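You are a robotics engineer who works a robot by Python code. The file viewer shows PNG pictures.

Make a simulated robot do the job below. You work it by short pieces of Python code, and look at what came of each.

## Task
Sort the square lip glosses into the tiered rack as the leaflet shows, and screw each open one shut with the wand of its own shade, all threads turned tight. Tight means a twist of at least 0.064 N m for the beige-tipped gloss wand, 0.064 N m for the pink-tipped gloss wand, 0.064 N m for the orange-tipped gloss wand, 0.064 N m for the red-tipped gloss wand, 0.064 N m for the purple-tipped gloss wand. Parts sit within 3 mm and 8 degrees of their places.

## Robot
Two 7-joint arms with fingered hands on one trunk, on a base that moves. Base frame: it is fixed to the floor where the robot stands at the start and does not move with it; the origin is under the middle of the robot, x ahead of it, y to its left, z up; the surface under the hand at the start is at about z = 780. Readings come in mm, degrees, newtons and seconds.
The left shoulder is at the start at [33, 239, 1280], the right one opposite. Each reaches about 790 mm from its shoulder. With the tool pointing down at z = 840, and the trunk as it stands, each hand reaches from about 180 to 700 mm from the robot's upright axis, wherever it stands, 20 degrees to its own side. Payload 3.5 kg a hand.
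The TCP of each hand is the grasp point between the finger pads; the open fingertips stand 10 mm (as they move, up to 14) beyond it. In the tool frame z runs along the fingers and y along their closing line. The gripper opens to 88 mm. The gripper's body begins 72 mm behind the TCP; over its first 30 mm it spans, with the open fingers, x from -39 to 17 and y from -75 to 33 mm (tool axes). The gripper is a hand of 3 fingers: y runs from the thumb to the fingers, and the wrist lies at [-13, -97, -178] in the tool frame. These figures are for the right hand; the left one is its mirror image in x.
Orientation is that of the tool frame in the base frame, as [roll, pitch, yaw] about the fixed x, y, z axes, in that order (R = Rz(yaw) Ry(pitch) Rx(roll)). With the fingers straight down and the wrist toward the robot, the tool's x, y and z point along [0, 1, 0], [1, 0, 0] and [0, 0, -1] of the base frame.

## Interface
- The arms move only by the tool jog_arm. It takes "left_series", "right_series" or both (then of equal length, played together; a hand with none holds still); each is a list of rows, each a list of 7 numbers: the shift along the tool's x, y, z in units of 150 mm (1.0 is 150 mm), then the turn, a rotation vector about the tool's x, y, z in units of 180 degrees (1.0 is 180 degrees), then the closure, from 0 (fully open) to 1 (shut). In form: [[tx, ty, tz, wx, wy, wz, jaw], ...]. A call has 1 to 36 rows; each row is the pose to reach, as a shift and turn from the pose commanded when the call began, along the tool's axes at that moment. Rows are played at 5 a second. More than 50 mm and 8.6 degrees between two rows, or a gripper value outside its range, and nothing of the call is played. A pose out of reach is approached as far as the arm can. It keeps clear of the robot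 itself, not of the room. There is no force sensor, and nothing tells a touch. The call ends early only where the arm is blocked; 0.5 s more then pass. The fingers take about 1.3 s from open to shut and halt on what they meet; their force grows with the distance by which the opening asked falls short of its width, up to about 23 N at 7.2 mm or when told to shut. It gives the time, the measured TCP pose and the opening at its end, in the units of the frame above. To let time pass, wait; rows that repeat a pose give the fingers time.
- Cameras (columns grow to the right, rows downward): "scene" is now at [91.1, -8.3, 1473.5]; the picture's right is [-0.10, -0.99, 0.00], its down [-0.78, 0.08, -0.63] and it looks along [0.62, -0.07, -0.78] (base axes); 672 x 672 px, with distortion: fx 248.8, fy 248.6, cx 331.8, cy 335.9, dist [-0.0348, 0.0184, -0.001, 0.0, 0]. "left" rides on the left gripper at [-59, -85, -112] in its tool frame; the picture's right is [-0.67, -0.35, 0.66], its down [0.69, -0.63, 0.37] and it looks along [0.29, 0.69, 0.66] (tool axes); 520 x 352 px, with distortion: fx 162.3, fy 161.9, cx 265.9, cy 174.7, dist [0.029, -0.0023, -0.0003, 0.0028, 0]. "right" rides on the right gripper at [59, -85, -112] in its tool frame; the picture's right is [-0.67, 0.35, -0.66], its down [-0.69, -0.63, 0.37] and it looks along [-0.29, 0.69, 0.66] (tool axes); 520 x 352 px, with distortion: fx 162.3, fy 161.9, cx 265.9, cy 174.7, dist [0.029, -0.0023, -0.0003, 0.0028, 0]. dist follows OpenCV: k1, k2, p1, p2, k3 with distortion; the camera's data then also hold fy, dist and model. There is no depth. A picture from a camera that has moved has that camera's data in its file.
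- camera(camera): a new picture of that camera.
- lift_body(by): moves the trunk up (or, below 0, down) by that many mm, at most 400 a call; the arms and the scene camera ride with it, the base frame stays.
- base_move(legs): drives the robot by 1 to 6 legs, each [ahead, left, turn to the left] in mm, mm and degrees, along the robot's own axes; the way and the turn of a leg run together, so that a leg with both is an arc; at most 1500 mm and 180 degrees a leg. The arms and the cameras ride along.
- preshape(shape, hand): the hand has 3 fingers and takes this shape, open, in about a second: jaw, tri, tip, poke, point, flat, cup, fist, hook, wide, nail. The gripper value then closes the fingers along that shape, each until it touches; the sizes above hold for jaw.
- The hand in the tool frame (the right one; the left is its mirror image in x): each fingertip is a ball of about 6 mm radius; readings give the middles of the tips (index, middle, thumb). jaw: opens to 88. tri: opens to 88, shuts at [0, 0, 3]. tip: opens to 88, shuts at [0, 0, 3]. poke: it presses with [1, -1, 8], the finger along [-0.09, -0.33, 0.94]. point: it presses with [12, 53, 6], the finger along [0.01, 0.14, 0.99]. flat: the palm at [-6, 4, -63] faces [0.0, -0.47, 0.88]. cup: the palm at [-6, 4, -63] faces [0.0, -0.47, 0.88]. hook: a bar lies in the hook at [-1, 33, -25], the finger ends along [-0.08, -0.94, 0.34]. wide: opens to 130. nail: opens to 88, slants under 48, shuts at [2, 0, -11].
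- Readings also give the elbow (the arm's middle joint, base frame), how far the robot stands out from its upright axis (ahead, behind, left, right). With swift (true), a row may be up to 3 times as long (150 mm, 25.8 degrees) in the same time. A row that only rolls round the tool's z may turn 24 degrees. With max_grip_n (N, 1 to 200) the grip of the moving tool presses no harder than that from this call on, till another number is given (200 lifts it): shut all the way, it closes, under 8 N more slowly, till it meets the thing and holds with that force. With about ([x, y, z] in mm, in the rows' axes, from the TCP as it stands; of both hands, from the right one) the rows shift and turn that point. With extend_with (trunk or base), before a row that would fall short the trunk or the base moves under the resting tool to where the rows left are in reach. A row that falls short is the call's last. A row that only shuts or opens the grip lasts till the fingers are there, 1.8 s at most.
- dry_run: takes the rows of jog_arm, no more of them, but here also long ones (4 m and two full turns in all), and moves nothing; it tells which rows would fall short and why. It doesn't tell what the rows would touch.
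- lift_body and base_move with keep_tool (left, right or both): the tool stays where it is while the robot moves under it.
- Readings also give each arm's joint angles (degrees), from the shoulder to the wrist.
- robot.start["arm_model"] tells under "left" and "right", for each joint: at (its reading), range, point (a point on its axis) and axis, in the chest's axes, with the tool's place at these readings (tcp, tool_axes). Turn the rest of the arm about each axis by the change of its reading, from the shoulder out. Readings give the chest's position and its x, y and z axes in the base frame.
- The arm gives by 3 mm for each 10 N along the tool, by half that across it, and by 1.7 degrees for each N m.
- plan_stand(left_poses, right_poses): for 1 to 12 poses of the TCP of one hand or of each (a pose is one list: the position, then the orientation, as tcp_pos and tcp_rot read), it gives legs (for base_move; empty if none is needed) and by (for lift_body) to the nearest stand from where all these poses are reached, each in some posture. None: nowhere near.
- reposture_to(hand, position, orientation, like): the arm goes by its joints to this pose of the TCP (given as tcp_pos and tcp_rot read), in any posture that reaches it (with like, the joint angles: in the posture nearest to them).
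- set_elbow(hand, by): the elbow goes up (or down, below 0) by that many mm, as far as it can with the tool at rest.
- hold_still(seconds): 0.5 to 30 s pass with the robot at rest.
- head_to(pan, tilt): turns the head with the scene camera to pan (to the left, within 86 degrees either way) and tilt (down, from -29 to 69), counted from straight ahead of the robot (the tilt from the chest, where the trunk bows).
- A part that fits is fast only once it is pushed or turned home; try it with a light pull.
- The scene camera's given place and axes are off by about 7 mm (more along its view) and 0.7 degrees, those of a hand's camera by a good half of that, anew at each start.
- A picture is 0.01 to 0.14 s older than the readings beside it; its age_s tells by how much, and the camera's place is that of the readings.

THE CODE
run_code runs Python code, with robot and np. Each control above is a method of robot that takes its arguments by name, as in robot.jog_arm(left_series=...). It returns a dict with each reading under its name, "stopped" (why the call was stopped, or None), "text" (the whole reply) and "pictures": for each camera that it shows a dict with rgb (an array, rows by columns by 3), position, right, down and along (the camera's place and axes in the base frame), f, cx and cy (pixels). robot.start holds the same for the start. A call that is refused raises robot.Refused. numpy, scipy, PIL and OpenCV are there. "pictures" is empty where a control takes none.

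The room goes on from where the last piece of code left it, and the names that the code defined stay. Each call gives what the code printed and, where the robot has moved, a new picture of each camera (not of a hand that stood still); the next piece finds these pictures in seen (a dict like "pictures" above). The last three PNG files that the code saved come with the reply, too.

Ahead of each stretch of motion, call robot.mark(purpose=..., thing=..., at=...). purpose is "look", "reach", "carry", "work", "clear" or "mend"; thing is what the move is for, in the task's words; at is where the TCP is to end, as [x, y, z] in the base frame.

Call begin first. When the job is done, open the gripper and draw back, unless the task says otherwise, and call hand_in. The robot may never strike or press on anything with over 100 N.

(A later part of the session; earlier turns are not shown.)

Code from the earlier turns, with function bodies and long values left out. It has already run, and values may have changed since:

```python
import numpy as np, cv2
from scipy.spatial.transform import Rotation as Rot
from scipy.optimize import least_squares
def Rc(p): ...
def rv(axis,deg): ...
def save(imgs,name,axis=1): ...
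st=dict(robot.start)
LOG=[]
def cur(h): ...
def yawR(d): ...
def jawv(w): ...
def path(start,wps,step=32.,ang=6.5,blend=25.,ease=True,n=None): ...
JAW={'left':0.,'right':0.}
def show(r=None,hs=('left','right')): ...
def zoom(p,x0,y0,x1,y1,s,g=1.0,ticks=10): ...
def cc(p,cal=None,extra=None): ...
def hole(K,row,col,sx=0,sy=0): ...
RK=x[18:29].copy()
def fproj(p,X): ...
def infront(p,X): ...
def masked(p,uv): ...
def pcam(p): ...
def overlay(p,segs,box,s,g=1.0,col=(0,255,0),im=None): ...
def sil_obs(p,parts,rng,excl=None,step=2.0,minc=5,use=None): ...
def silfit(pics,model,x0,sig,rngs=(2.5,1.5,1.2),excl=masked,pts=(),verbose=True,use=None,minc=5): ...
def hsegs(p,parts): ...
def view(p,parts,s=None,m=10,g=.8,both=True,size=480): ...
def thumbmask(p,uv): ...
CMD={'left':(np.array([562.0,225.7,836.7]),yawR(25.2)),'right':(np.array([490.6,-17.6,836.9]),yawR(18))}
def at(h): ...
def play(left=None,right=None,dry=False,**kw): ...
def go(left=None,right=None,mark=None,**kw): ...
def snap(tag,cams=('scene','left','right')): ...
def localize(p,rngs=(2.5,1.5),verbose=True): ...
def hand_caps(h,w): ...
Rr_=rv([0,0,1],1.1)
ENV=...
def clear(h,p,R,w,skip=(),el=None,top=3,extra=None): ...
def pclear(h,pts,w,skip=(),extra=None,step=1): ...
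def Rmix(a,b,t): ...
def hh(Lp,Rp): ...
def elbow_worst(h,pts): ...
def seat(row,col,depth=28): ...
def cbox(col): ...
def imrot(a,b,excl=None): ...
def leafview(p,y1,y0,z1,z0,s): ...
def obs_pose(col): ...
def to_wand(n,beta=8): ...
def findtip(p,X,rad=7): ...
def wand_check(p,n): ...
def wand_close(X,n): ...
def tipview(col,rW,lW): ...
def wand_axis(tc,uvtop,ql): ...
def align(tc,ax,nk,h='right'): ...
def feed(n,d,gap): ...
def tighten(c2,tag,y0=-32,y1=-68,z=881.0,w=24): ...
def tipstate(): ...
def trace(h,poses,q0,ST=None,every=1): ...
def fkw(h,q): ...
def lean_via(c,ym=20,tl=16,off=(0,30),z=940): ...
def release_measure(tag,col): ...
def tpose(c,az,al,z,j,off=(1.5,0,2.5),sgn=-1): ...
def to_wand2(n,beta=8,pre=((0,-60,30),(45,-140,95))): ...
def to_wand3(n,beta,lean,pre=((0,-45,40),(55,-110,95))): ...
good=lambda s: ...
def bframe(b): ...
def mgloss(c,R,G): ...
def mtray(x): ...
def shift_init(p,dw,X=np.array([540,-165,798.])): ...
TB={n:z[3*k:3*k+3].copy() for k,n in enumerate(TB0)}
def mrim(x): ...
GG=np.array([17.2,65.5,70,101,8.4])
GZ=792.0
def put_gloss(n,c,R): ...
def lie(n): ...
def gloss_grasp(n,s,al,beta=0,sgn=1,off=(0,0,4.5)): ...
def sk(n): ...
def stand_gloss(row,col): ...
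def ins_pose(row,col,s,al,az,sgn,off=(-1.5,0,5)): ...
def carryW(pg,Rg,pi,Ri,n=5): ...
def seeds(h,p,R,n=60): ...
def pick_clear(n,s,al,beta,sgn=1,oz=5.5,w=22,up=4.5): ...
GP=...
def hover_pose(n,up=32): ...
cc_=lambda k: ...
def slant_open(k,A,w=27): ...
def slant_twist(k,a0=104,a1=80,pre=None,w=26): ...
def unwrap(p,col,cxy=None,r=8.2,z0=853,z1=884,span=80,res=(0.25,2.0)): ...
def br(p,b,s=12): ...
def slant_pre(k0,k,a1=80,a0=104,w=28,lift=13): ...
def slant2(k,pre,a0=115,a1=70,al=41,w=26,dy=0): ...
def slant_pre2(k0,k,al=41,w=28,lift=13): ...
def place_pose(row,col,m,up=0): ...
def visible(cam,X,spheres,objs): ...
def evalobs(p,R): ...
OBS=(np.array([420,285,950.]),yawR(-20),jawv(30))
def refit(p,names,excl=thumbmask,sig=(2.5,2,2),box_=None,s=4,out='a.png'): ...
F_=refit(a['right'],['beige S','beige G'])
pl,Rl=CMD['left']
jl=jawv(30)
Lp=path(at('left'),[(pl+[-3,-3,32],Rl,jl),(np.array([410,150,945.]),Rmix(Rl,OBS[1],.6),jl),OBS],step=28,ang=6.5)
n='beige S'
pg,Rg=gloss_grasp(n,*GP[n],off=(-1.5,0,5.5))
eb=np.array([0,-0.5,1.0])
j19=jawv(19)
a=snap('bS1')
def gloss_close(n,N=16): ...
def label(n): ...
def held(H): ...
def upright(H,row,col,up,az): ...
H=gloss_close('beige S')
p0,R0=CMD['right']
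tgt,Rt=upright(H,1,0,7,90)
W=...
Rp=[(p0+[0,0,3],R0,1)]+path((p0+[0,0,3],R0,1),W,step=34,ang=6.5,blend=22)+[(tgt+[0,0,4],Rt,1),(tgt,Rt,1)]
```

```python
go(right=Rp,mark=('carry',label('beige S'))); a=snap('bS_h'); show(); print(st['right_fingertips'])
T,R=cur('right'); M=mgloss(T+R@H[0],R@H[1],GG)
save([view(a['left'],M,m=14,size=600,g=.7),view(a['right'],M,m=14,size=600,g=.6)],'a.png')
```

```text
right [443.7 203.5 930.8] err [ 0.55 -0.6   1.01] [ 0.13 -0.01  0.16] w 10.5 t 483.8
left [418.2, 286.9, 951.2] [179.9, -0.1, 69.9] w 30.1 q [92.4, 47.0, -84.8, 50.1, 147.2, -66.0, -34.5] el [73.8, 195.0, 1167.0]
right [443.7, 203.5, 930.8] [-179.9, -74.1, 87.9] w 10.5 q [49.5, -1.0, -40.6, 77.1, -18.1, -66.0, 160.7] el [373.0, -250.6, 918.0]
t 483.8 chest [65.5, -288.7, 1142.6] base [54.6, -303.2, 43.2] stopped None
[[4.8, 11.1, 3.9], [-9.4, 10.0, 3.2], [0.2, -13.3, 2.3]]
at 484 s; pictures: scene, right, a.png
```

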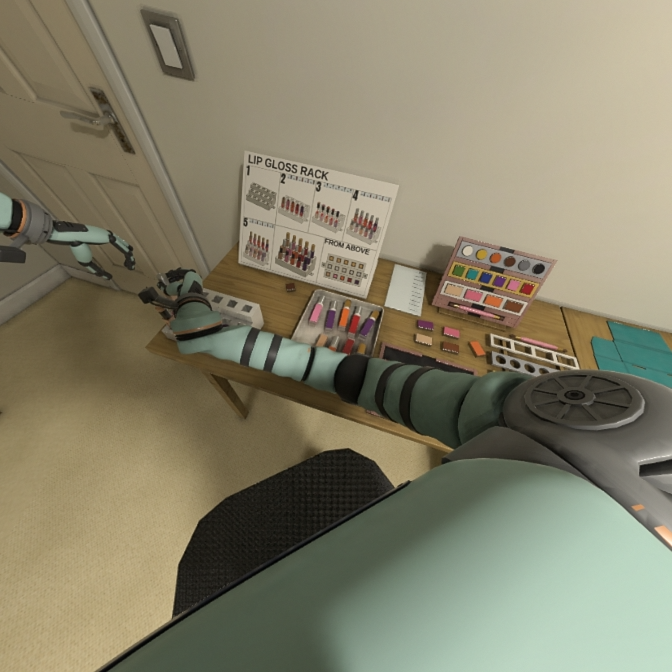

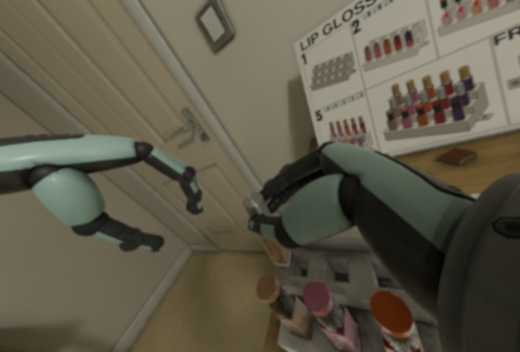

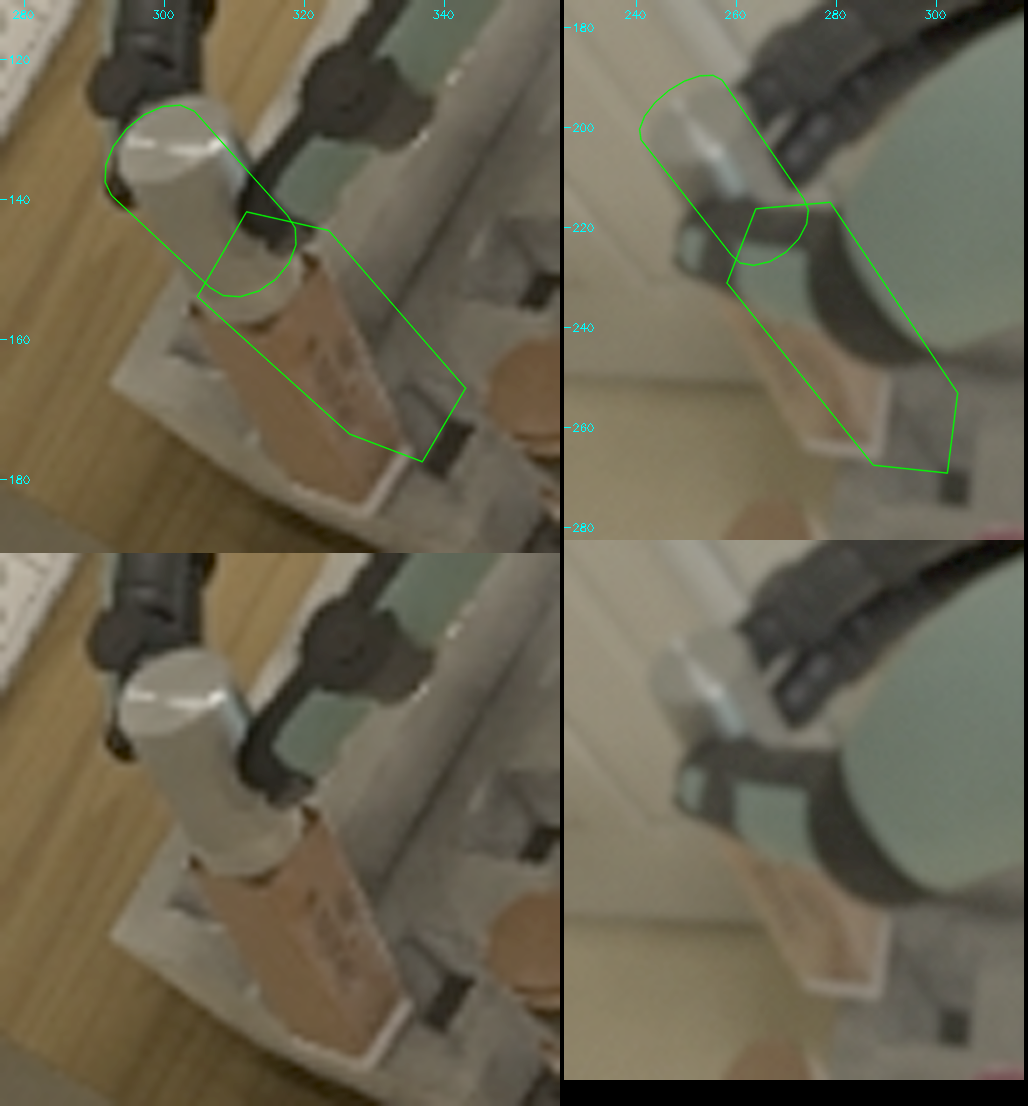

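```python
FILLED=[]
def sagged(H,deg,s=85):
    g=H[0]+H[1][:,2]*s; a=-H[1][:,2]; v=np.cross(a,[0,0,1.]); v/=np.linalg.norm(v); D=rv(v,deg); return g+D@(H[0]-g),D@H[1]
def gmask(p,uv):
    if p['cam']=='right':
        poly=np.array([[520,130],[330,135],[295,150],[257,188],[268,214],[247,212],[243,232],[262,243],[300,251],[345,250],[400,352],[520,352]],np.float32)
        return np.array([cv2.pointPolygonTest(poly,(float(a_),float(b_)),False)>=0 for a_,b_ in uv])
    q=pcam(p); T,R=cur('right'); S_,_=hand_caps('right',13); X=T+S_[:,:3]@R.T; m=infront(q,X); X=X[m]; u=fproj(q,X); r=S_[m,3]*165/((X-q['position'])@q['along'])*1.08+.7
    return (np.linalg.norm(uv[:,None]-u[None],axis=-1)<r[None]).any(1)|masked(p,uv)
def held_fit(a,H0,row,col,rngs=(4,2.5,1.5),sig=(2,2,2,5,5,5),loc_right=True):
    T,R=cur('right'); c0,R0=T+R@H0[0],R@H0[1]; g=c0+R0[:,2]*85
    def P_(x): Rb=Rot.from_rotvec(np.radians(x[3:])).as_matrix()@R0; return g+x[:3]-Rb[:,2]*85,Rb
    bx=[cbox(k) for k in range(5)]+[(seat(*f)+[0,0,51],Rr_,np.array([10,10,51.])) for f in FILLED]; hb=[(c0+R0[:,2]*50,R0,np.array([13,13,54.]))]
    S_,_=hand_caps('right',13); hs=[(T+R@s_[:3],np.eye(3),np.full(3,s_[3])) for s_ in S_[::3]]
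    l,r=a['left'],a['right']; l['boxes']=bx+hb+hs; localize(l); r['boxes']=bx+hb
    if loc_right: localize(r)
    l['boxes']=r['boxes']=bx
    x=silfit([l,r],lambda x:mgloss(*P_(x),GG),np.zeros(6),sig,rngs=rngs,excl=gmask,minc=4); c,Rb=P_(x)
    yaw=(np.degrees(np.arctan2(Rb[1,0],Rb[0,0]))-RK[2]+45)%90-45; print('foot-hole',(c-hole(RK,row,col)).round(2),'lean',np.degrees(Rb[:2,2]).round(1),'yaw',round(yaw,1),'alpha',round(np.degrees(np.arccos(-Rb[:,2]@R[:,2])),1))
    M=mgloss(c,Rb,GG); hx=[hole(RK,row,col,sx,sy) for sx,sy in((1,1),(1,-1),(-1,-1),(-1,1),(1,1))]; ims=[]
    for p in(l,r):
        u=fproj(pcam(p),np.r_[np.concatenate(M),hx]); b=tuple(np.r_[np.maximum(u.min(0)-8,0),np.minimum(u.max(0)+8,[520,352])].astype(int)); s=int(560/max(b[2]-b[0],b[3]-b[1]))
        ims.append(np.concatenate([overlay(p,hsegs(p,M)+list(zip(hx,hx[1:])),b,s,.65),zoom(p,*b,s,.65,0)],0))
    save(ims,'a.png'); return R.T@(c-T),R.T@Rb
H1=held_fit(a,sagged(H,13),1,0)
```

```text
loc left [-0.3   0.83  0.23 -0.08 -0.06  0.03] 53 1.04
loc right [-0.09 -0.35  0.17  0.04 -0.01  0.  ] 12 0.66
[-0.29  1.8  -1.28 -2.4  -1.36  2.8 ] sd [0.28 0.26 0.54 0.3  0.47 2.05] n [35, 31] rms 0.84
foot-hole [ 2.03 17.07  8.25] lean [ -1.2 -10.7] yaw 3.3 alpha 63.3
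at 484 s; pictures: a.png
```

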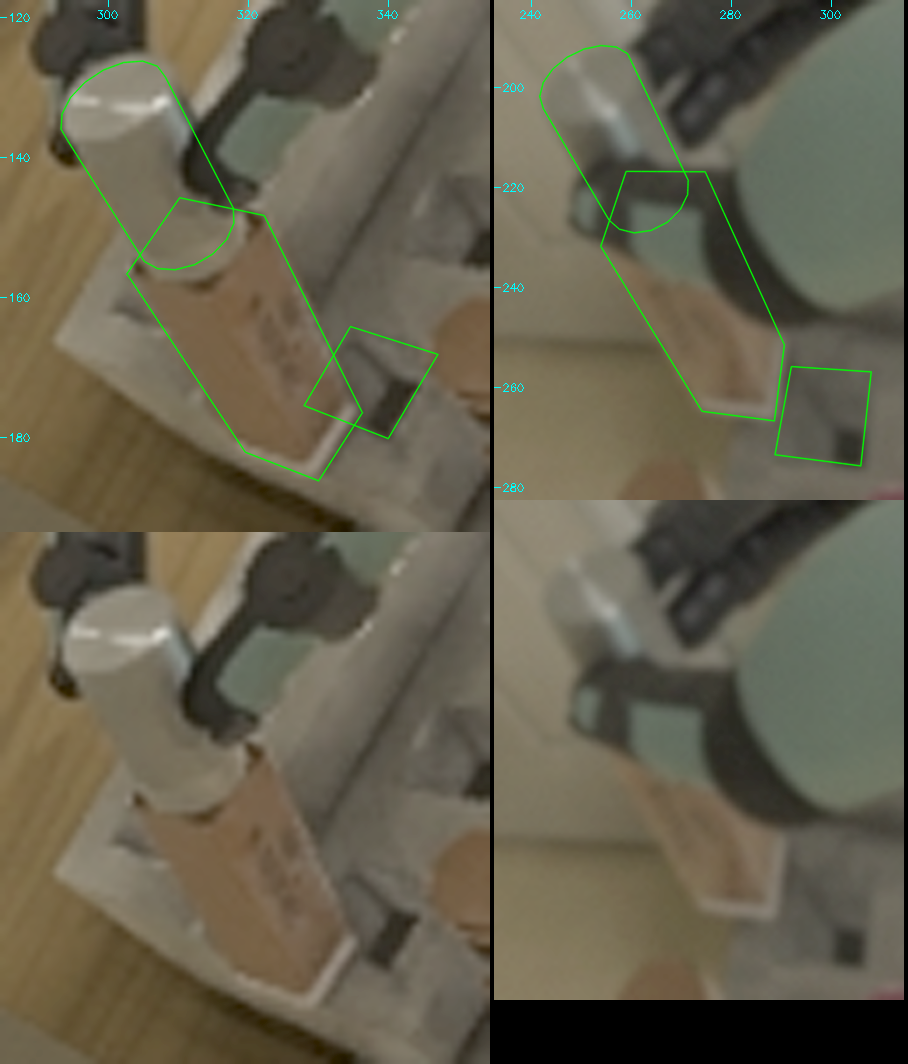

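```python
def corrected(H,row,col,up,az):
    p,R=upright(H,row,col,up,az); T,Rm=cur('right'); P0,R0=CMD['right']; return p+(P0-T),R@Rm.T@R0
p1,R1_=corrected(H1,1,0,5,90); Rp=path(at('right'),[(p1+[0,0,1.5],R1_,1)],step=15,ang=5)+[(p1,R1_,1)]
print(len(Rp),clear('right',p1-[0,0,33],R1_,22),play(None,Rp+[(p1-[0,0,34],R1_,1)],dry=True))
go(right=Rp,mark=('carry',label('beige S'))); a=snap('bS_h2',('left','right')); H2=held_fit(a,H1,1,0,rngs=(2.5,1.5),sig=(1.5,1.5,1.5,2,2,3))
```

```text
5 [(12.5, 'c_beige', 'th0'), (16.8, 'c_pink', 'th1'), (22.2, 'c_orange', 'palm')] True
right [443.9 203.8 930.1] err [1.27 0.28 0.8 ] [ 0.01 -0.2  -0.18] w 9.8 t 485.4
loc left [-0.21  0.55  0.52 -0.06 -0.05  0.02] 55 0.85
loc right [ 0.12  0.38  0.   -0.03  0.01 -0.01] 28 0.75
[-0.15 -0.99  1.5   1.89  0.72  1.36] sd [0.28 0.18 0.53 0.2  0.26 1.57] n [40, 32] rms 0.79
foot-hole [-0.15  2.51  6.32] lean [ 0.5 -1.8] yaw 1.0 alpha 61.5
at 485 s; pictures: scene, right, a.png
```

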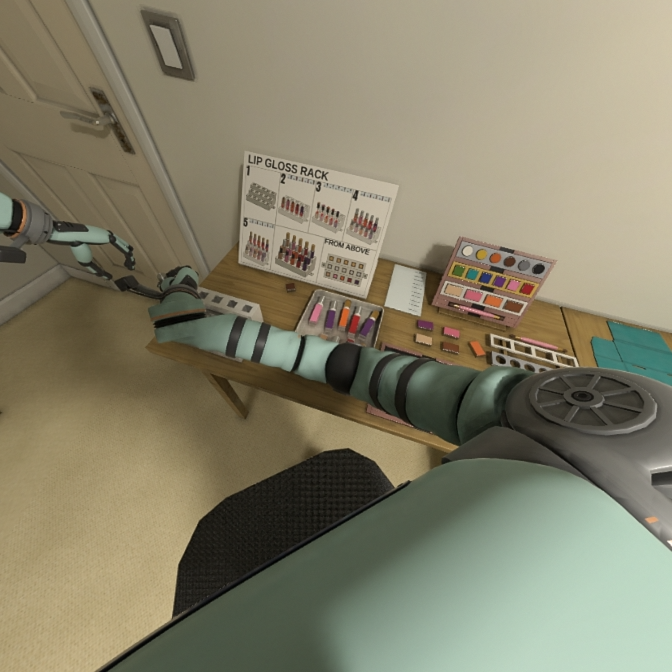

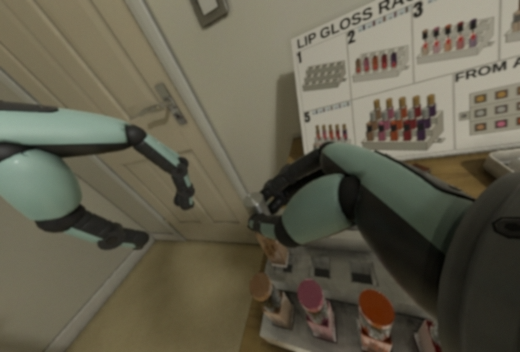

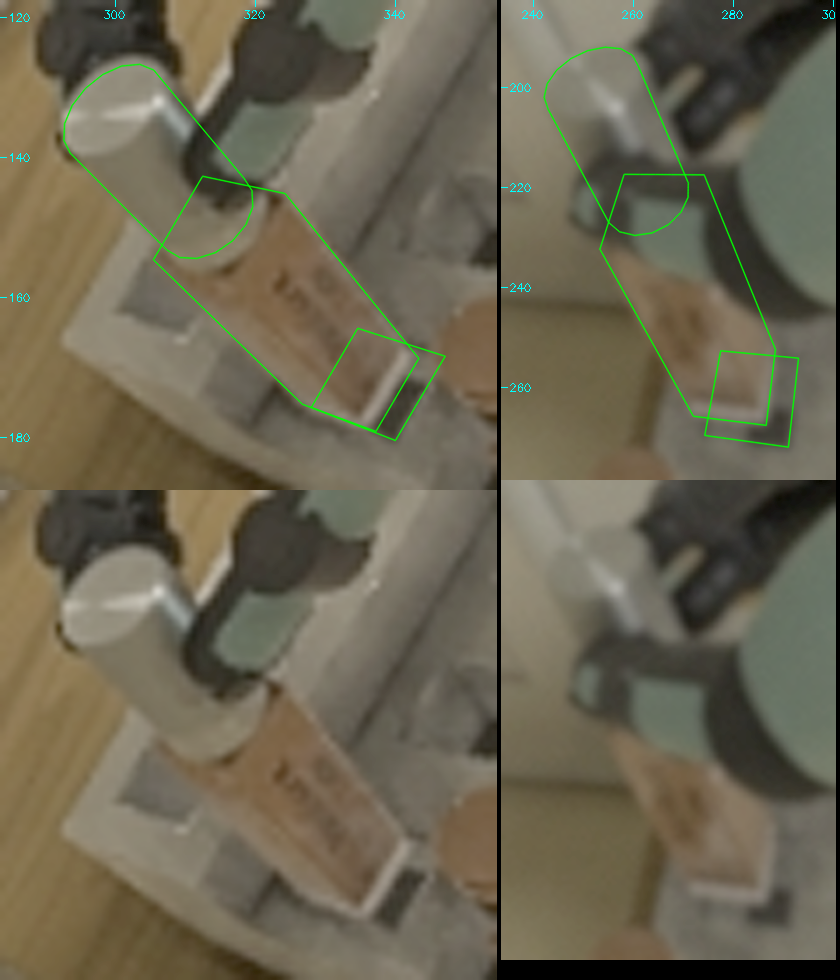

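```python
def insert(H,n,row,col,az,depth=28.5):
    p,R=corrected(H,row,col,0,az); rows=[(p+[0,0,u],R,1) for u in (4,2,-1,-5,-11,-18,-24,-depth+1.2,-depth)]; c_=pclear('right',rows,15); print('clear',c_); assert c_[1][0]>1.5
    go(right=rows,mark=('carry',label(n))); a=snap(n+' in',('left','right')); print(st['right_fingertips']); return a
a=insert(H2,'beige S',1,0,90); H3=held_fit(a,H2,1,0,rngs=(2.5,1.5),sig=(1.5,1.5,2,2,2,3))
```

```text
clear (8, (13.8, 'c_beige', 'th0'))
right [443.9 202.5 896.3] err [ 2.02 -1.19  1.6 ] [ 0.17  0.27 -0.01] w 9.5 t 487.7
[[4.8, 11.1, 3.9], [-9.3, 11.5, 3.3], [0.7, -11.8, 1.9]]
loc left [-0.37  1.01  0.11 -0.07 -0.04  0.01] 55 0.98
loc right [ 0.23 -0.07  0.03  0.    0.01 -0.03] 19 0.66
[0.42 0.53 0.4  1.35 0.44 0.34] sd [0.92 0.46 0.8  0.52 0.78 2.21] n [20, 5] rms 0.84
foot-hole [ -0.24   1.29 -27.24] lean [ 0.9 -1.5] yaw 0.5 alpha 60.2
at 488 s; pictures: scene, right, a.png
```

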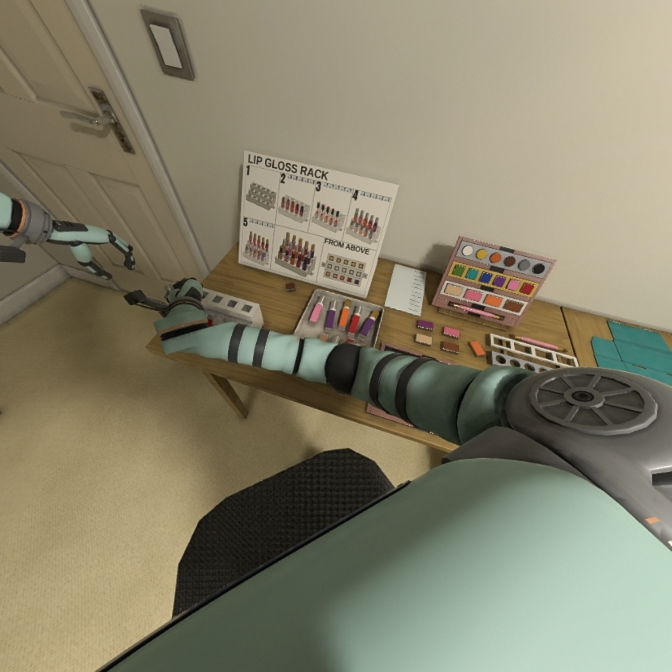

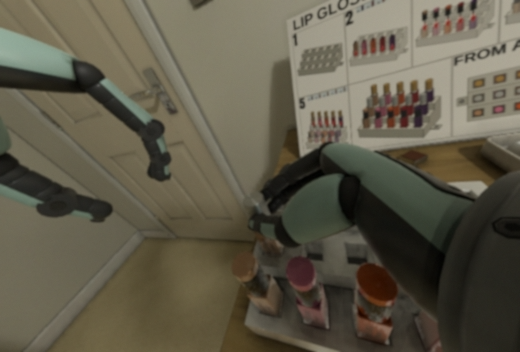

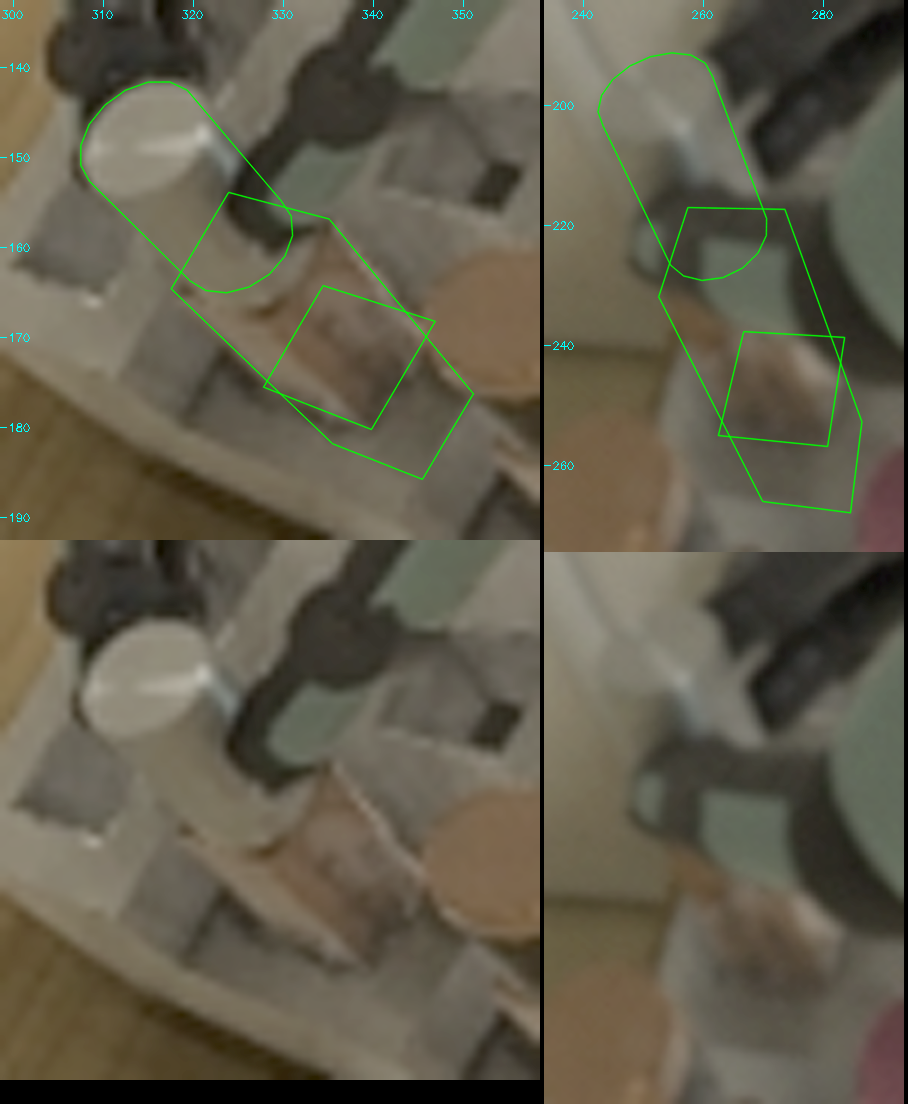

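```python
GP.update({'pink S':(84,78,16),'orange S':(88,79,13),'red S':(85,78,12),'purple S':(85,78,11)})
def leave_to(n,row,col,mode,mid,up=40,w=23):
    FILLED.append((row,col)); stand_gloss(row,col); p0,R0=CMD['right']; j=jawv(w); ph,Rh=hover_pose(n,up); back=p0+R0@[0,0,-16]+[0,0,10]; b2=p0+R0@[0,0,-35]+[0,0,45]
    W=[(back,R0,j),(b2,Rmix(R0,Rh,.05),j),(np.array(mid,float),Rmix(R0,Rh,.55),j),(ph+[0,0,35],Rmix(R0,Rh,.96),j),(ph,Rh,j)]
    Rp=[(p0,R0,j)]+path((p0,R0,j),W,step=36,ang=6.8,blend=22)
    print(len(Rp),pclear('right',Rp[:5],w,skip=['g_r%d%d'%(row,col)]),pclear('right',Rp[3:],w),hh([at('left')],Rp),elbow_worst('right',Rp)); return Rp
Rp=leave_to('pink S',1,0,'C',[510,20,960])
go(right=Rp,mark=('reach',label('pink S'))); a=snap('pS'); show(hs=('right',)); F_=refit(a['right'],['pink S','purple S'])
```

```text
23 (0, (10.4, 'c_beige', 'th0')) (0, (17.6, 'g_r10cap', 'mid0')) (74, 0) (array([ 342., -323.,  869.,  376.]), np.float64(374.0), np.float64(520.0))
right [631.1 -93.8 834.9] err [ 0.33 -0.45 -2.57] [ 0.22  0.3  -0.16] w 22.2 t 494.3
right [631.1, -93.8, 834.9] [163.4, -11.8, -173.3] w 22.2 q [94.3, 62.5, -128.2, 78.4, 23.4, 39.5, 58.9] el [569.8, -403.3, 1182.7]
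t 494.3 chest [67.2, -289.4, 1144.2] base [54.6, -303.2, 43.2] stopped None
pink S [-1.5  0.7 -0.2]
purple S [-1.8 -0.7  0.3]
at 494 s; pictures: scene, right, a.png
```

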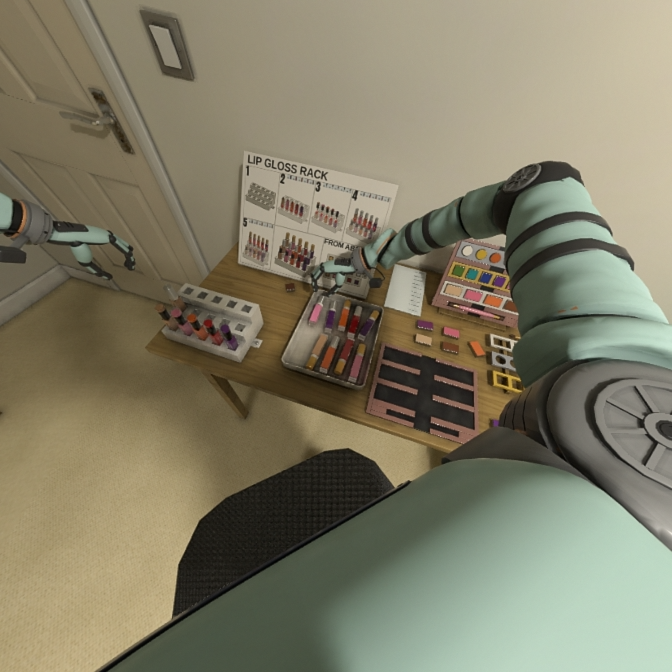

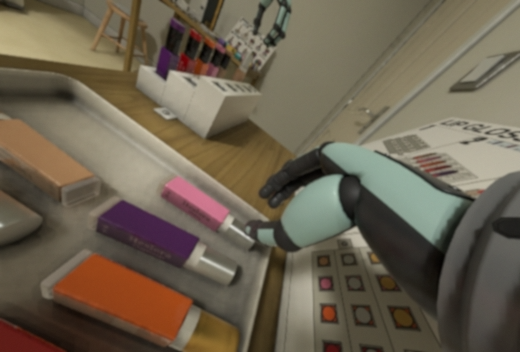

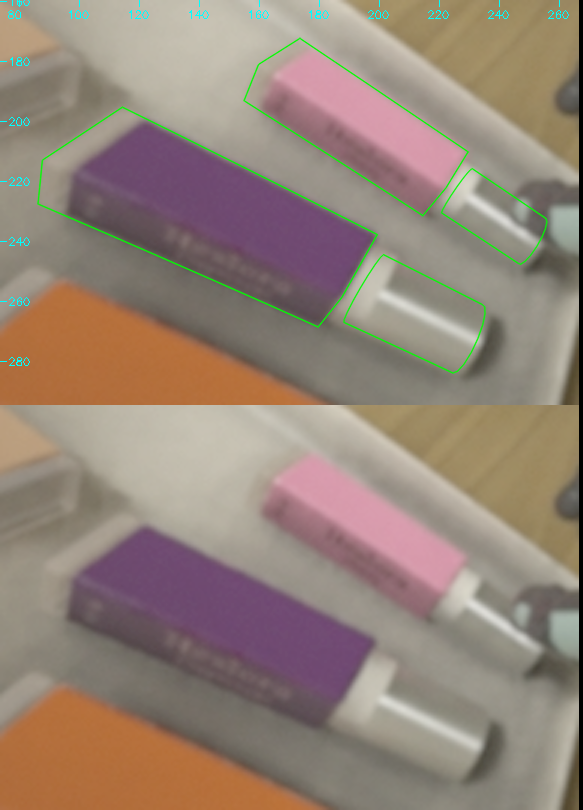

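```python
GG[3]=102
def descend(n,w=19,dy=0):
    for k,v in F_.items(): TB[k]=v; put_gloss(k,*lie(k))
    pg,Rg=gloss_grasp(n,*GP[n],off=(-1.5,0,5.5)); pg=pg+[0,dy,0]; j=jawv(w); T,_=cur('right'); P0,R0=CMD['right']; e=(T-P0)*.5; u0=P0[2]-pg[2]
    print(clear('right',pg,Rg,w+1,skip=['g_'+n,'table']))
    go(right=[(pg-e+[0,0,u],Rmix(R0,Rg,t),j) for u,t in ((u0-5,.4),(u0*.6,.8),(14,1),(8,1),(6.5,1))],mark=('reach',label(n),pg))
    T,_=cur('right'); e=(T-CMD['right'][0])*.8; go(right=[(pg-e+[0,0,u],Rg,j) for u in (3,0.5,0)]); T,R=cur('right'); print('off target',(T-pg).round(1),st['right_fingertips'])
def carry_rows(H,row,col,az,mid,up=9,sag=12,app=(-10,-10,40)):
    Hs=sagged(H,sag); p0,R0=CMD['right']; tgt,Rt=upright(Hs,row,col,up,az)
    W=[(p0+[0,0,25],R0,1),(p0+[-8,5,80],Rmix(R0,Rt,.06),1),(np.array(mid,float),Rmix(R0,Rt,.55),1),(tgt+app,Rmix(R0,Rt,.97),1),(tgt+[0,0,14],Rt,1)]
    Rp=[(p0+[0,0,3],R0,1)]+path((p0+[0,0,3],R0,1),W,step=34,ang=6.5,blend=22)+[(tgt+[0,0,4],Rt,1),(tgt,Rt,1)]
    print(len(Rp),'held',pclear('right',Rp[5:-2],16,extra=held(Hs)),'hand',pclear('right',Rp[4:],16),hh([at('left')],Rp),elbow_worst('right',Rp),play(None,Rp+[(tgt-[0,0,up+29],Rt,1)],dry=True),clear('right',tgt-[0,0,up+28],Rt,21)); return Rp,Hs
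descend('pink S'); a=snap('pS1',('right',)); save([view(a['right'],mgloss(*lie('pink S'),GG),m=25,size=560,g=.6)],'a.png')
```

```text
[(-1.5, 'trayL', 'mid0'), (1.8, 'trayfloor', 'th0'), (2.0, 'g_purple Scap', 'th0')]
right [630.5 -94.1 803.4] err [ 1.43 -1.41 -1.86] [0.21 0.4  0.04] w 18.5 t 495.6
right [630.7 -92.6 800.6] err [ 2.6  -0.81  1.64] [ 0.36  0.01 -0.08] w 19.1 t 496.6
off target [1.5 0.3 3.1] [[4.9, 16.1, 2.7], [-9.9, 13.9, 2.3], [0.7, -16.6, 3.3]]
at 497 s; pictures: scene, right, a.png
```

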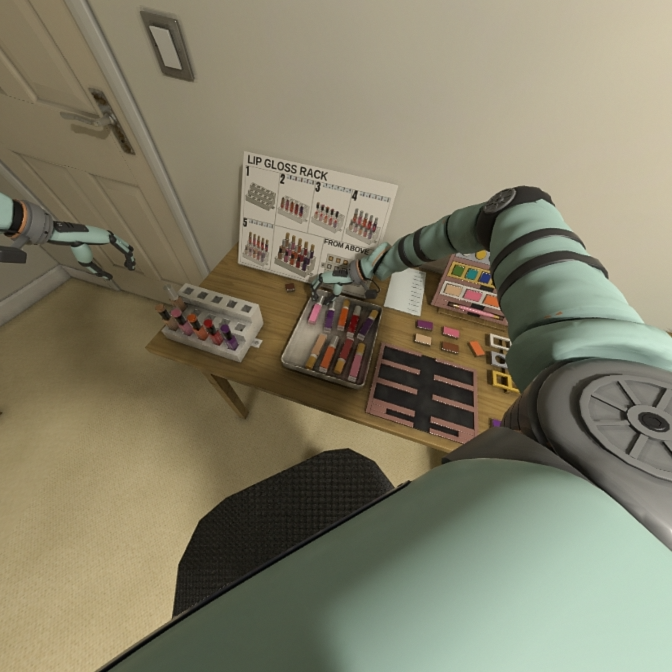

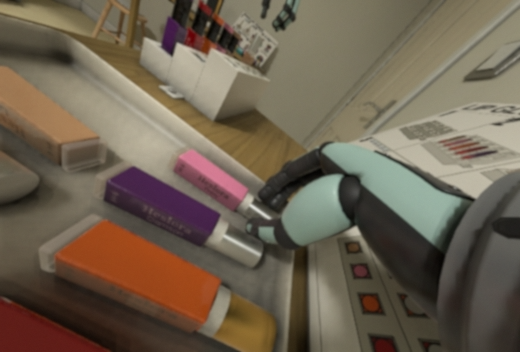

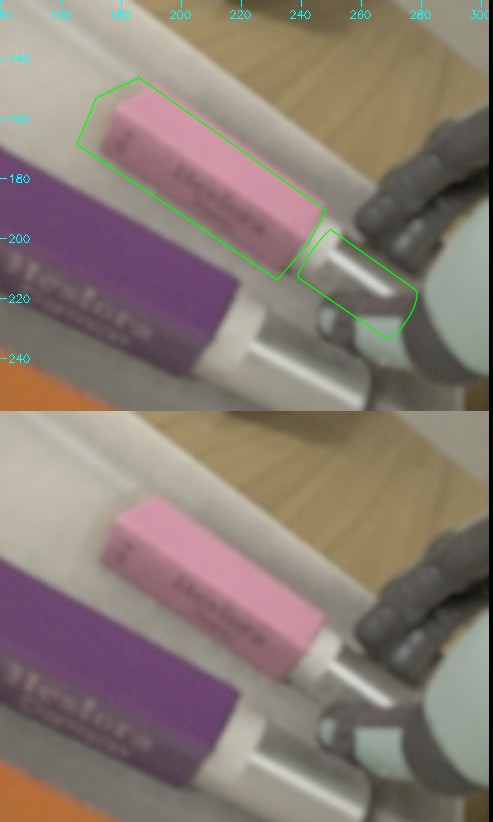

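```python
H=gloss_close('pink S',20); print(H[0]+H[1][:,2]*84)
a=snap('pS2',('right',)); T,R=cur('right'); save([view(a['right'],mgloss(T+R@H[0],R@H[1],GG),m=25,size=560,g=.6)],'a.png')
Rp,Hs=carry_rows(H,1,1,14,[540,20,975],app=(5,-20,45))
```

```text
right [630.4 -91.9 802.5] err [ 2.3  -0.11  3.54] [ 0.45  0.02 -0.1 ] w 11.9 t 497.7
[[5.0, 10.7, 2.8], [-8.9, 12.6, 3.1], [0.1, -10.6, 2.5]] 22.25
[-1.25  0.53 10.21]
22 held (14, (11.0, 'tier2', 'held')) hand (17, (23.5, 'g_r10cap', 'idx0')) (71, 19) (array([ 407., -322.,  901.,  422.]), np.float64(390.0), np.float64(511.0)) True [(6.7, 'c_pink', 'idx1'), (7.6, 'c_beige', 'idx1'), (10.0, 'c_orange', 'th1')]
at 498 s; pictures: scene, right, a.png
```

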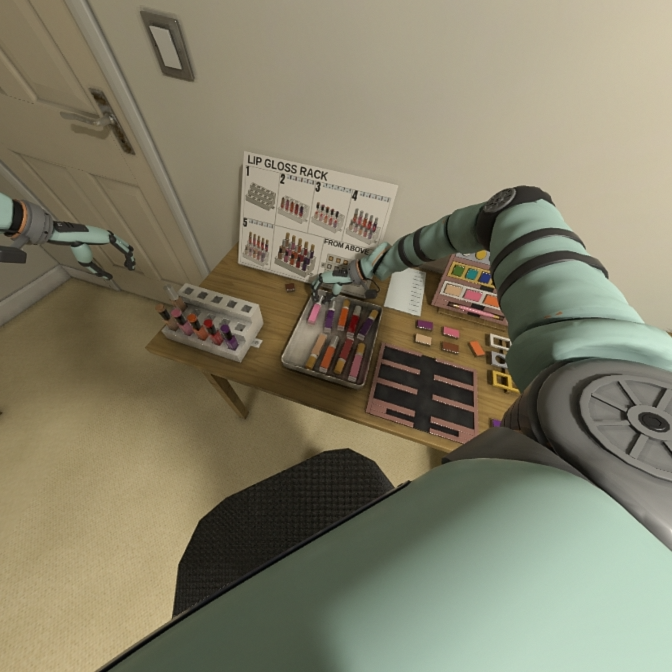

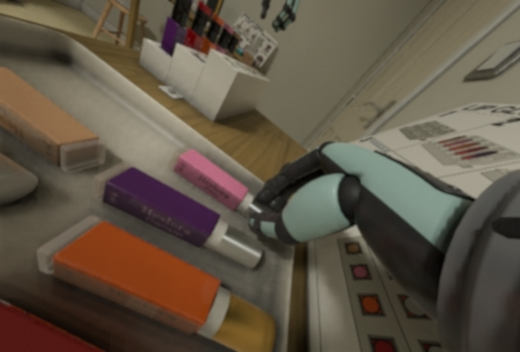

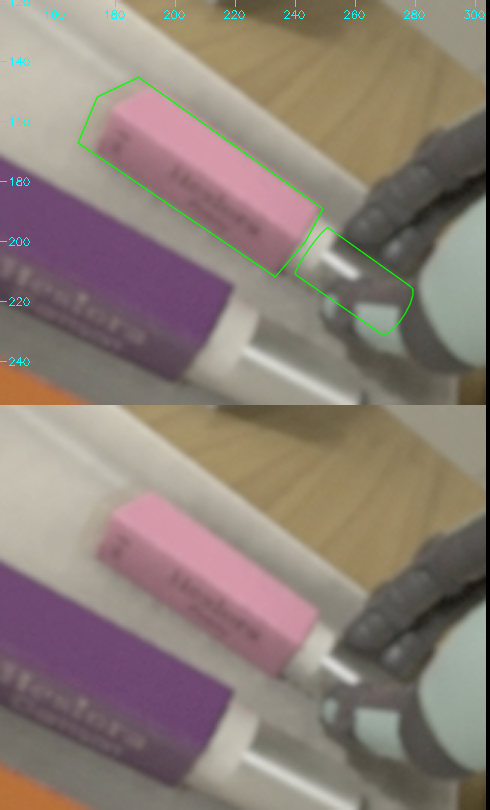

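```python
n='pink S'; p0,R0=CMD['right']; j=jawv(21)
go(right=[(p0+[0,-2,0.5],R0,1),(p0+[0,-4,0.5],R0,1),(p0+[0,-4,0.5],R0,j),(p0+[-0.5,-4,-1.5],R0,j),(p0+[-0.5,-4,-2],R0,j)],mark=('mend',label(n)))
a=snap('pS3',('right',)); print(st['right_fingertips']); TB[n]=TB[n]+[0,0,-3]; F_=refit(a['right'],['pink S','purple S'],sig=(1,2.5,3))
for k,v in F_.items(): TB[k]=v; put_gloss(k,*lie(k))
T,R=cur('right'); c,Rb=lie(n); print('cap in tool',R.T@(c+Rb[:,2]*84-T))
```

```text
right [629.1 -96.5 798.4] err [ 1.5  -0.71  1.44] [ 0.26  0.   -0.06] w 19.9 t 499.6
[[5.3, 15.8, 2.6], [-8.5, 16.8, 3.6], [-0.3, -14.4, 1.7]]
pink S [-2.3  3.6  0.5]
purple S [-1.   7.5 -5.6]
cap in tool [-0.07  3.23  7.76]
at 500 s; pictures: scene, right, a.png
```

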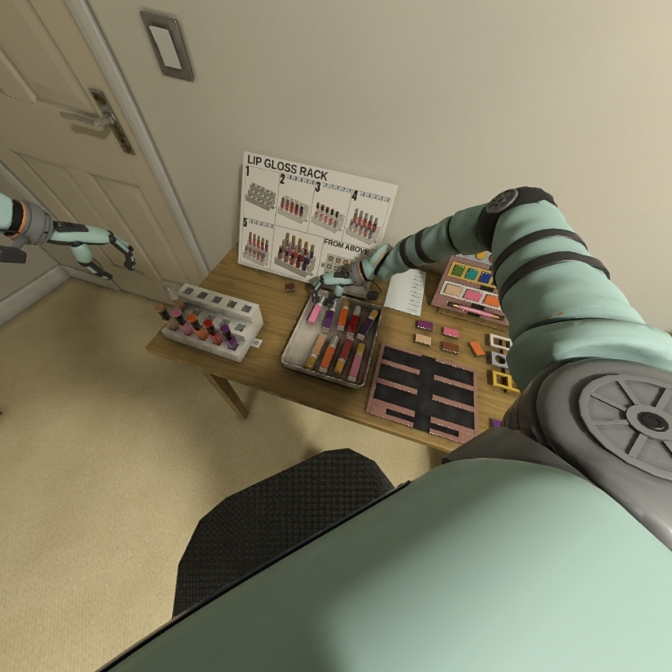

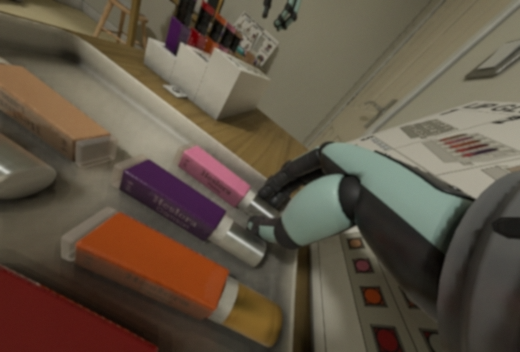

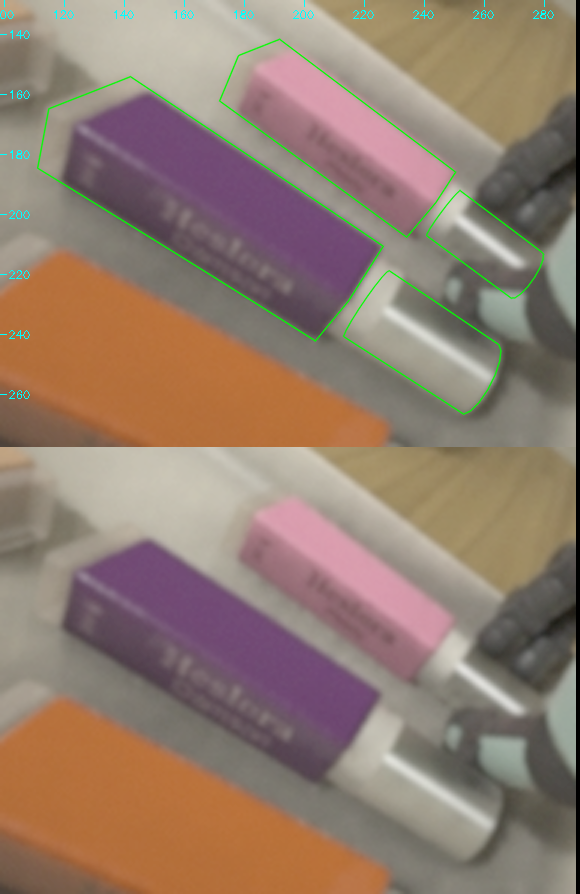

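```python
P4=[[p for p in LOG if p['tag']==t and p['cam']=='right'][-1] for t in ('pS','pS1','pS2','pS3')]
def statics(): return [V for k in ('orange G','beige G','red S') for V in mgloss(*lie(k),GG)]
x_=refit(P4[0],['orange G','beige G'],out='b.png')
for k,v in x_.items(): TB[k]=v; put_gloss(k,*lie(k))
def loc_on(p,M,sig=(1.2,1.2,1.2,.15,.15,.15)):
    p['dx']=np.zeros(6)
    for rng in (4,2.5,1.5):
        O=sil_obs(p,M,rng,thumbmask,minc=5); X=np.concatenate([M[m][I]+(M[m][J]-M[m][I])*T[:,None] for m,I,J,T,uv,n in O]); uv=np.concatenate([o[4] for o in O]); nn=np.concatenate([o[5] for o in O])
        p['dx']=least_squares(lambda d:np.r_[((fproj(cc(p,extra=d),X)-uv)*nn).sum(1)/.6,d/np.array(sig)],p['dx'],loss='cauchy').x
    return (Rc(p)@p['dx'][:3]).round(1),p['dx'][3:].round(2),len(X)
M=[V for k in ('orange G','beige G') for V in mgloss(*lie(k),GG)]
for p in P4: print(p['tag'],p['st']['right_tcp_pos'],loc_on(p,M))
for i in (1,2): print(imrot(P4[i],P4[i+1]))
F_=refit(P4[3],['pink S','purple S'],sig=(2,3,3)); T,R=cur('right'); T=T+Rc(P4[3])@P4[3]['dx'][:3]; b=F_['pink S']; print('cap in tool',R.T@(np.r_[b[:2],GZ]+bframe(b)[:,2]*84-T))
```

```text
orange G [-2.2 -0.3  0.4]
beige G [-1.5 -1.2 -3.1]
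pS [631.1, -93.8, 834.9] (array([ 1.5, -1.8, -2.1]), array([1.18, 0.07, 0.47]), 226)
pS1 [630.7, -92.6, 800.6] (array([-0.3, -1.3,  0.2]), array([ 0.04, -0.05, -0.35]), 79)
pS2 [630.4, -91.9, 802.5] (array([ 0. , -1.7,  0.2]), array([ 0.16, -0.07, -0.25]), 97)
pS3 [629.1, -96.5, 798.4] (array([-0.2, -1.8,  0.3]), array([-0.07,  0.01, -0.08]), 102)
(array([-0.11,  0.24,  0.35]), array([ 0.01,  0.01, -0.03]), 263, array([0.01, 0.01, 0.01]))
(array([-1.16, -4.78, -2.44]), array([-0.15,  0.04, -0.04]), 240, array([0.01, 0.01, 0.01]))
pink S [-0.1 -1.7  0.1]
purple S [ 0.1 -1.7  0.1]
cap in tool [-0.21  3.26  8.06]
at 500 s; pictures: b.png, a.png
```

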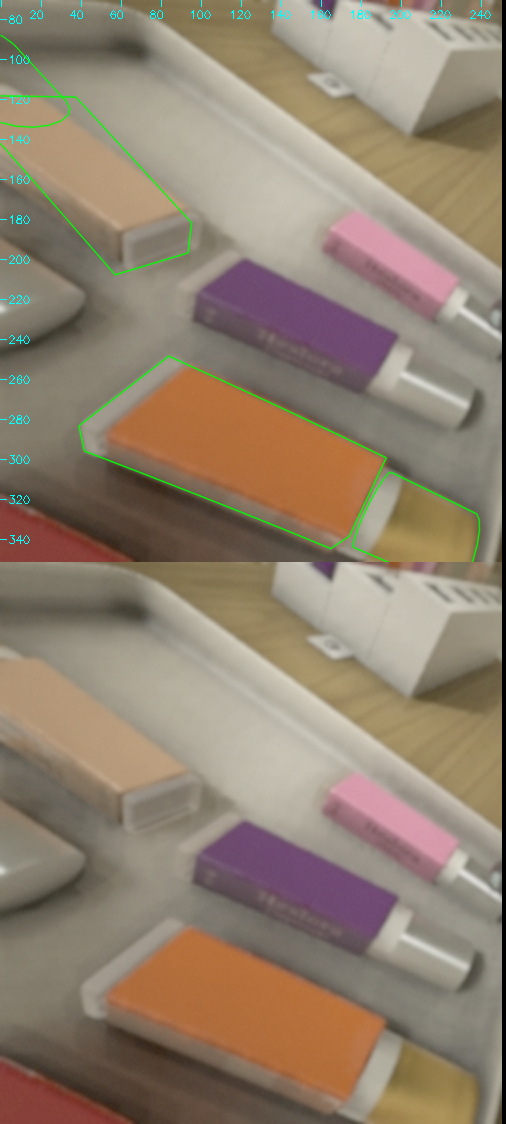

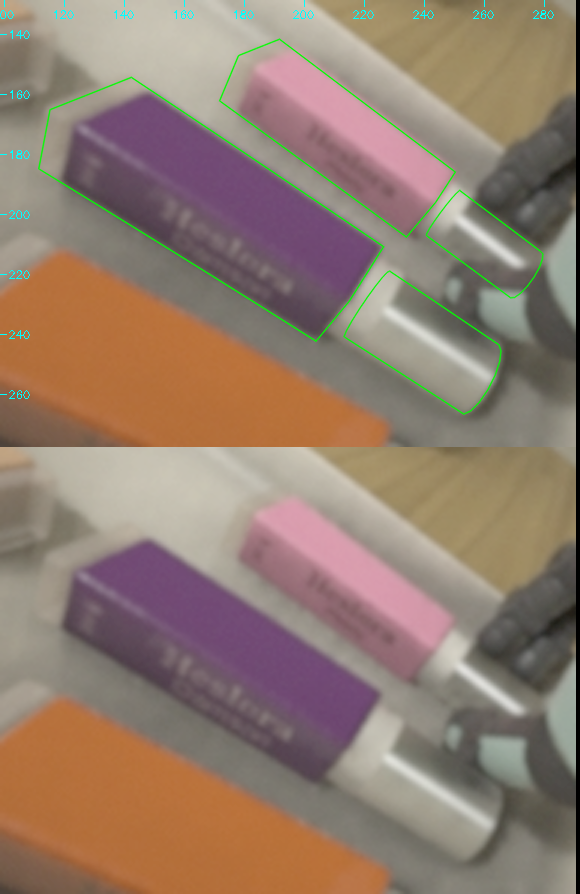

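```python
p0,R0=CMD['right']; go(right=[(p0+[0,0,-1.2],R0,JAW['right'])],mark=('reach',label('pink S'))); A=snap('pS4',('right',))['right']
TB['pink S']=F_['pink S']; put_gloss('pink S',*lie('pink S'))
H=gloss_close('pink S',20); B=snap('pS5',('right',))['right']; print(imrot(A,B),H[0]+H[1][:,2]*84)
T,R=cur('right'); save([view(B,mgloss(T+R@H[0],R@H[1],GG),m=25,size=560,g=.6)],'a.png')
```

```text
right [629.2 -96.1 795.7] err [ 1.6  -0.31 -0.06] [0.25 0.1  0.04] w 21.4 t 500.3
right [629.3 -95.7 796.2] err [1.7  0.09 0.44] [-0.15  0.15 -0.08] w 16.0 t 501.0
[[4.8, 13.3, 2.2], [-10.6, 12.7, 2.9], [1.2, -14.2, 1.7]] 27.2
(array([0.18, 0.91, 1.21]), array([-0.28,  0.01,  0.  ]), 274, array([0.01, 0.01, 0.01])) [ 0.95 -0.6   5.13]
at 501 s; pictures: scene, right, a.png
```

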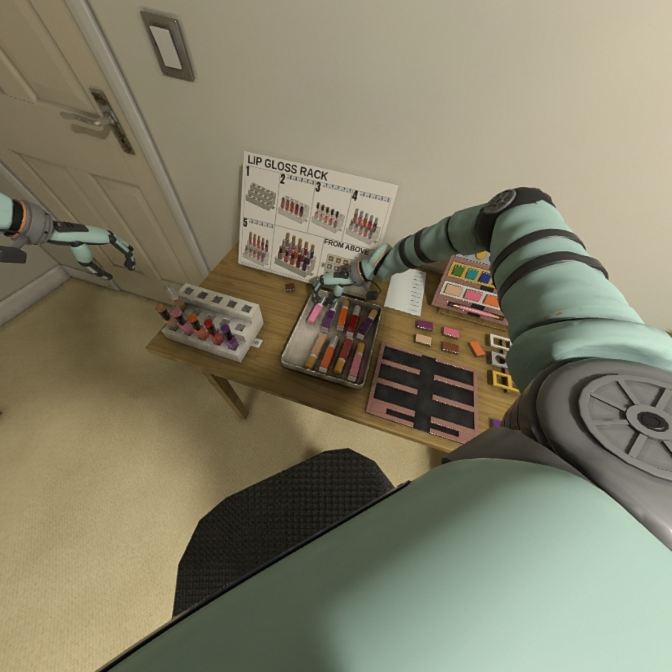

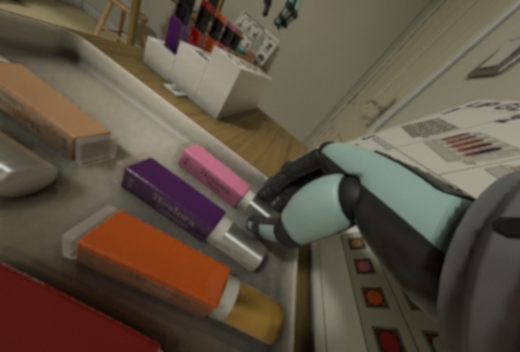

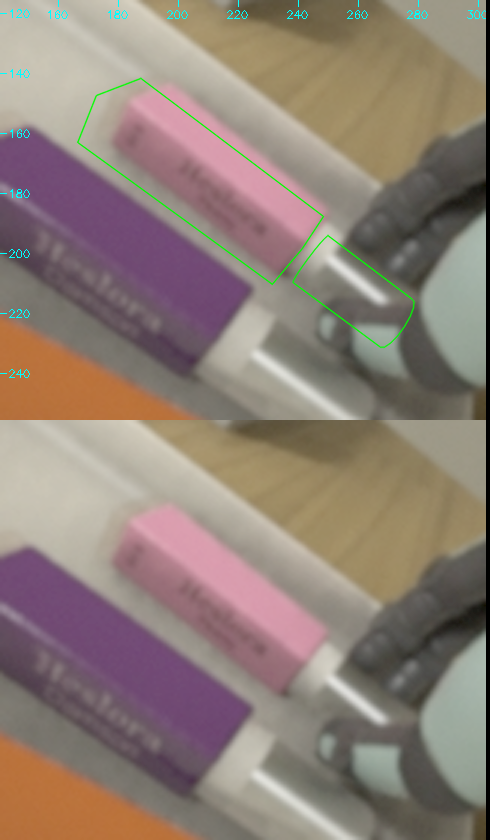

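```python
p0,R0=CMD['right']; go(right=[(p0+[0,0,u],R0,1) for u in (2,6,14,25)],mark=('carry',label('pink S'))); print(st['right_fingertips'])
def inhand(p,H0,sig=(2,1.5,2,8,8,8),rngs=(6,4,2.5,1.5),s=85):
    T,R=cur('right'); c0,R0=T+R@H0[0],R@H0[1]; g=c0+R0[:,2]*s
    def P_(x): Rb=Rot.from_rotvec(np.radians(R@x[3:])).as_matrix()@R0; return g+R@x[:3]-Rb[:,2]*s,Rb
    x=silfit([p],lambda x:mgloss(*P_(x),GG),np.zeros(6),sig,rngs=rngs,excl=gmask,minc=4); c,Rb=P_(x); print('grip point in tool',(R.T@(c+Rb[:,2]*s-T)).round(1),'alpha',round(np.degrees(np.arccos(-Rb[:,2]@R[:,2])),1))
    save(view(p,mgloss(c,Rb,GG),m=14,size=560,g=.6),'a.png'); return R.T@(c-T),R.T@Rb
B=snap('pS6',('right',))['right']; H[0][:]+=[0,1,-1.5]; H1=inhand(B,sagged(H,4))
```

```text
right [628.7 -96.  823.4] err [ 1.1  -0.21  2.64] [-0.06  0.17 -0.1 ] w 12.3 t 502.2
[[4.7, 11.1, 3.2], [-9.7, 12.4, 3.4], [-0.6, -12.7, 2.1]]
[ 0.64 -6.42 -5.11 -0.26 -6.64  3.08] sd [0.76 0.95 1.48 3.64 1.18 1.75] n [84] rms 0.97
grip point in tool [ 0.6 -6.1 -1.7] alpha 66.6
at 502 s; pictures: scene, right, a.png
```

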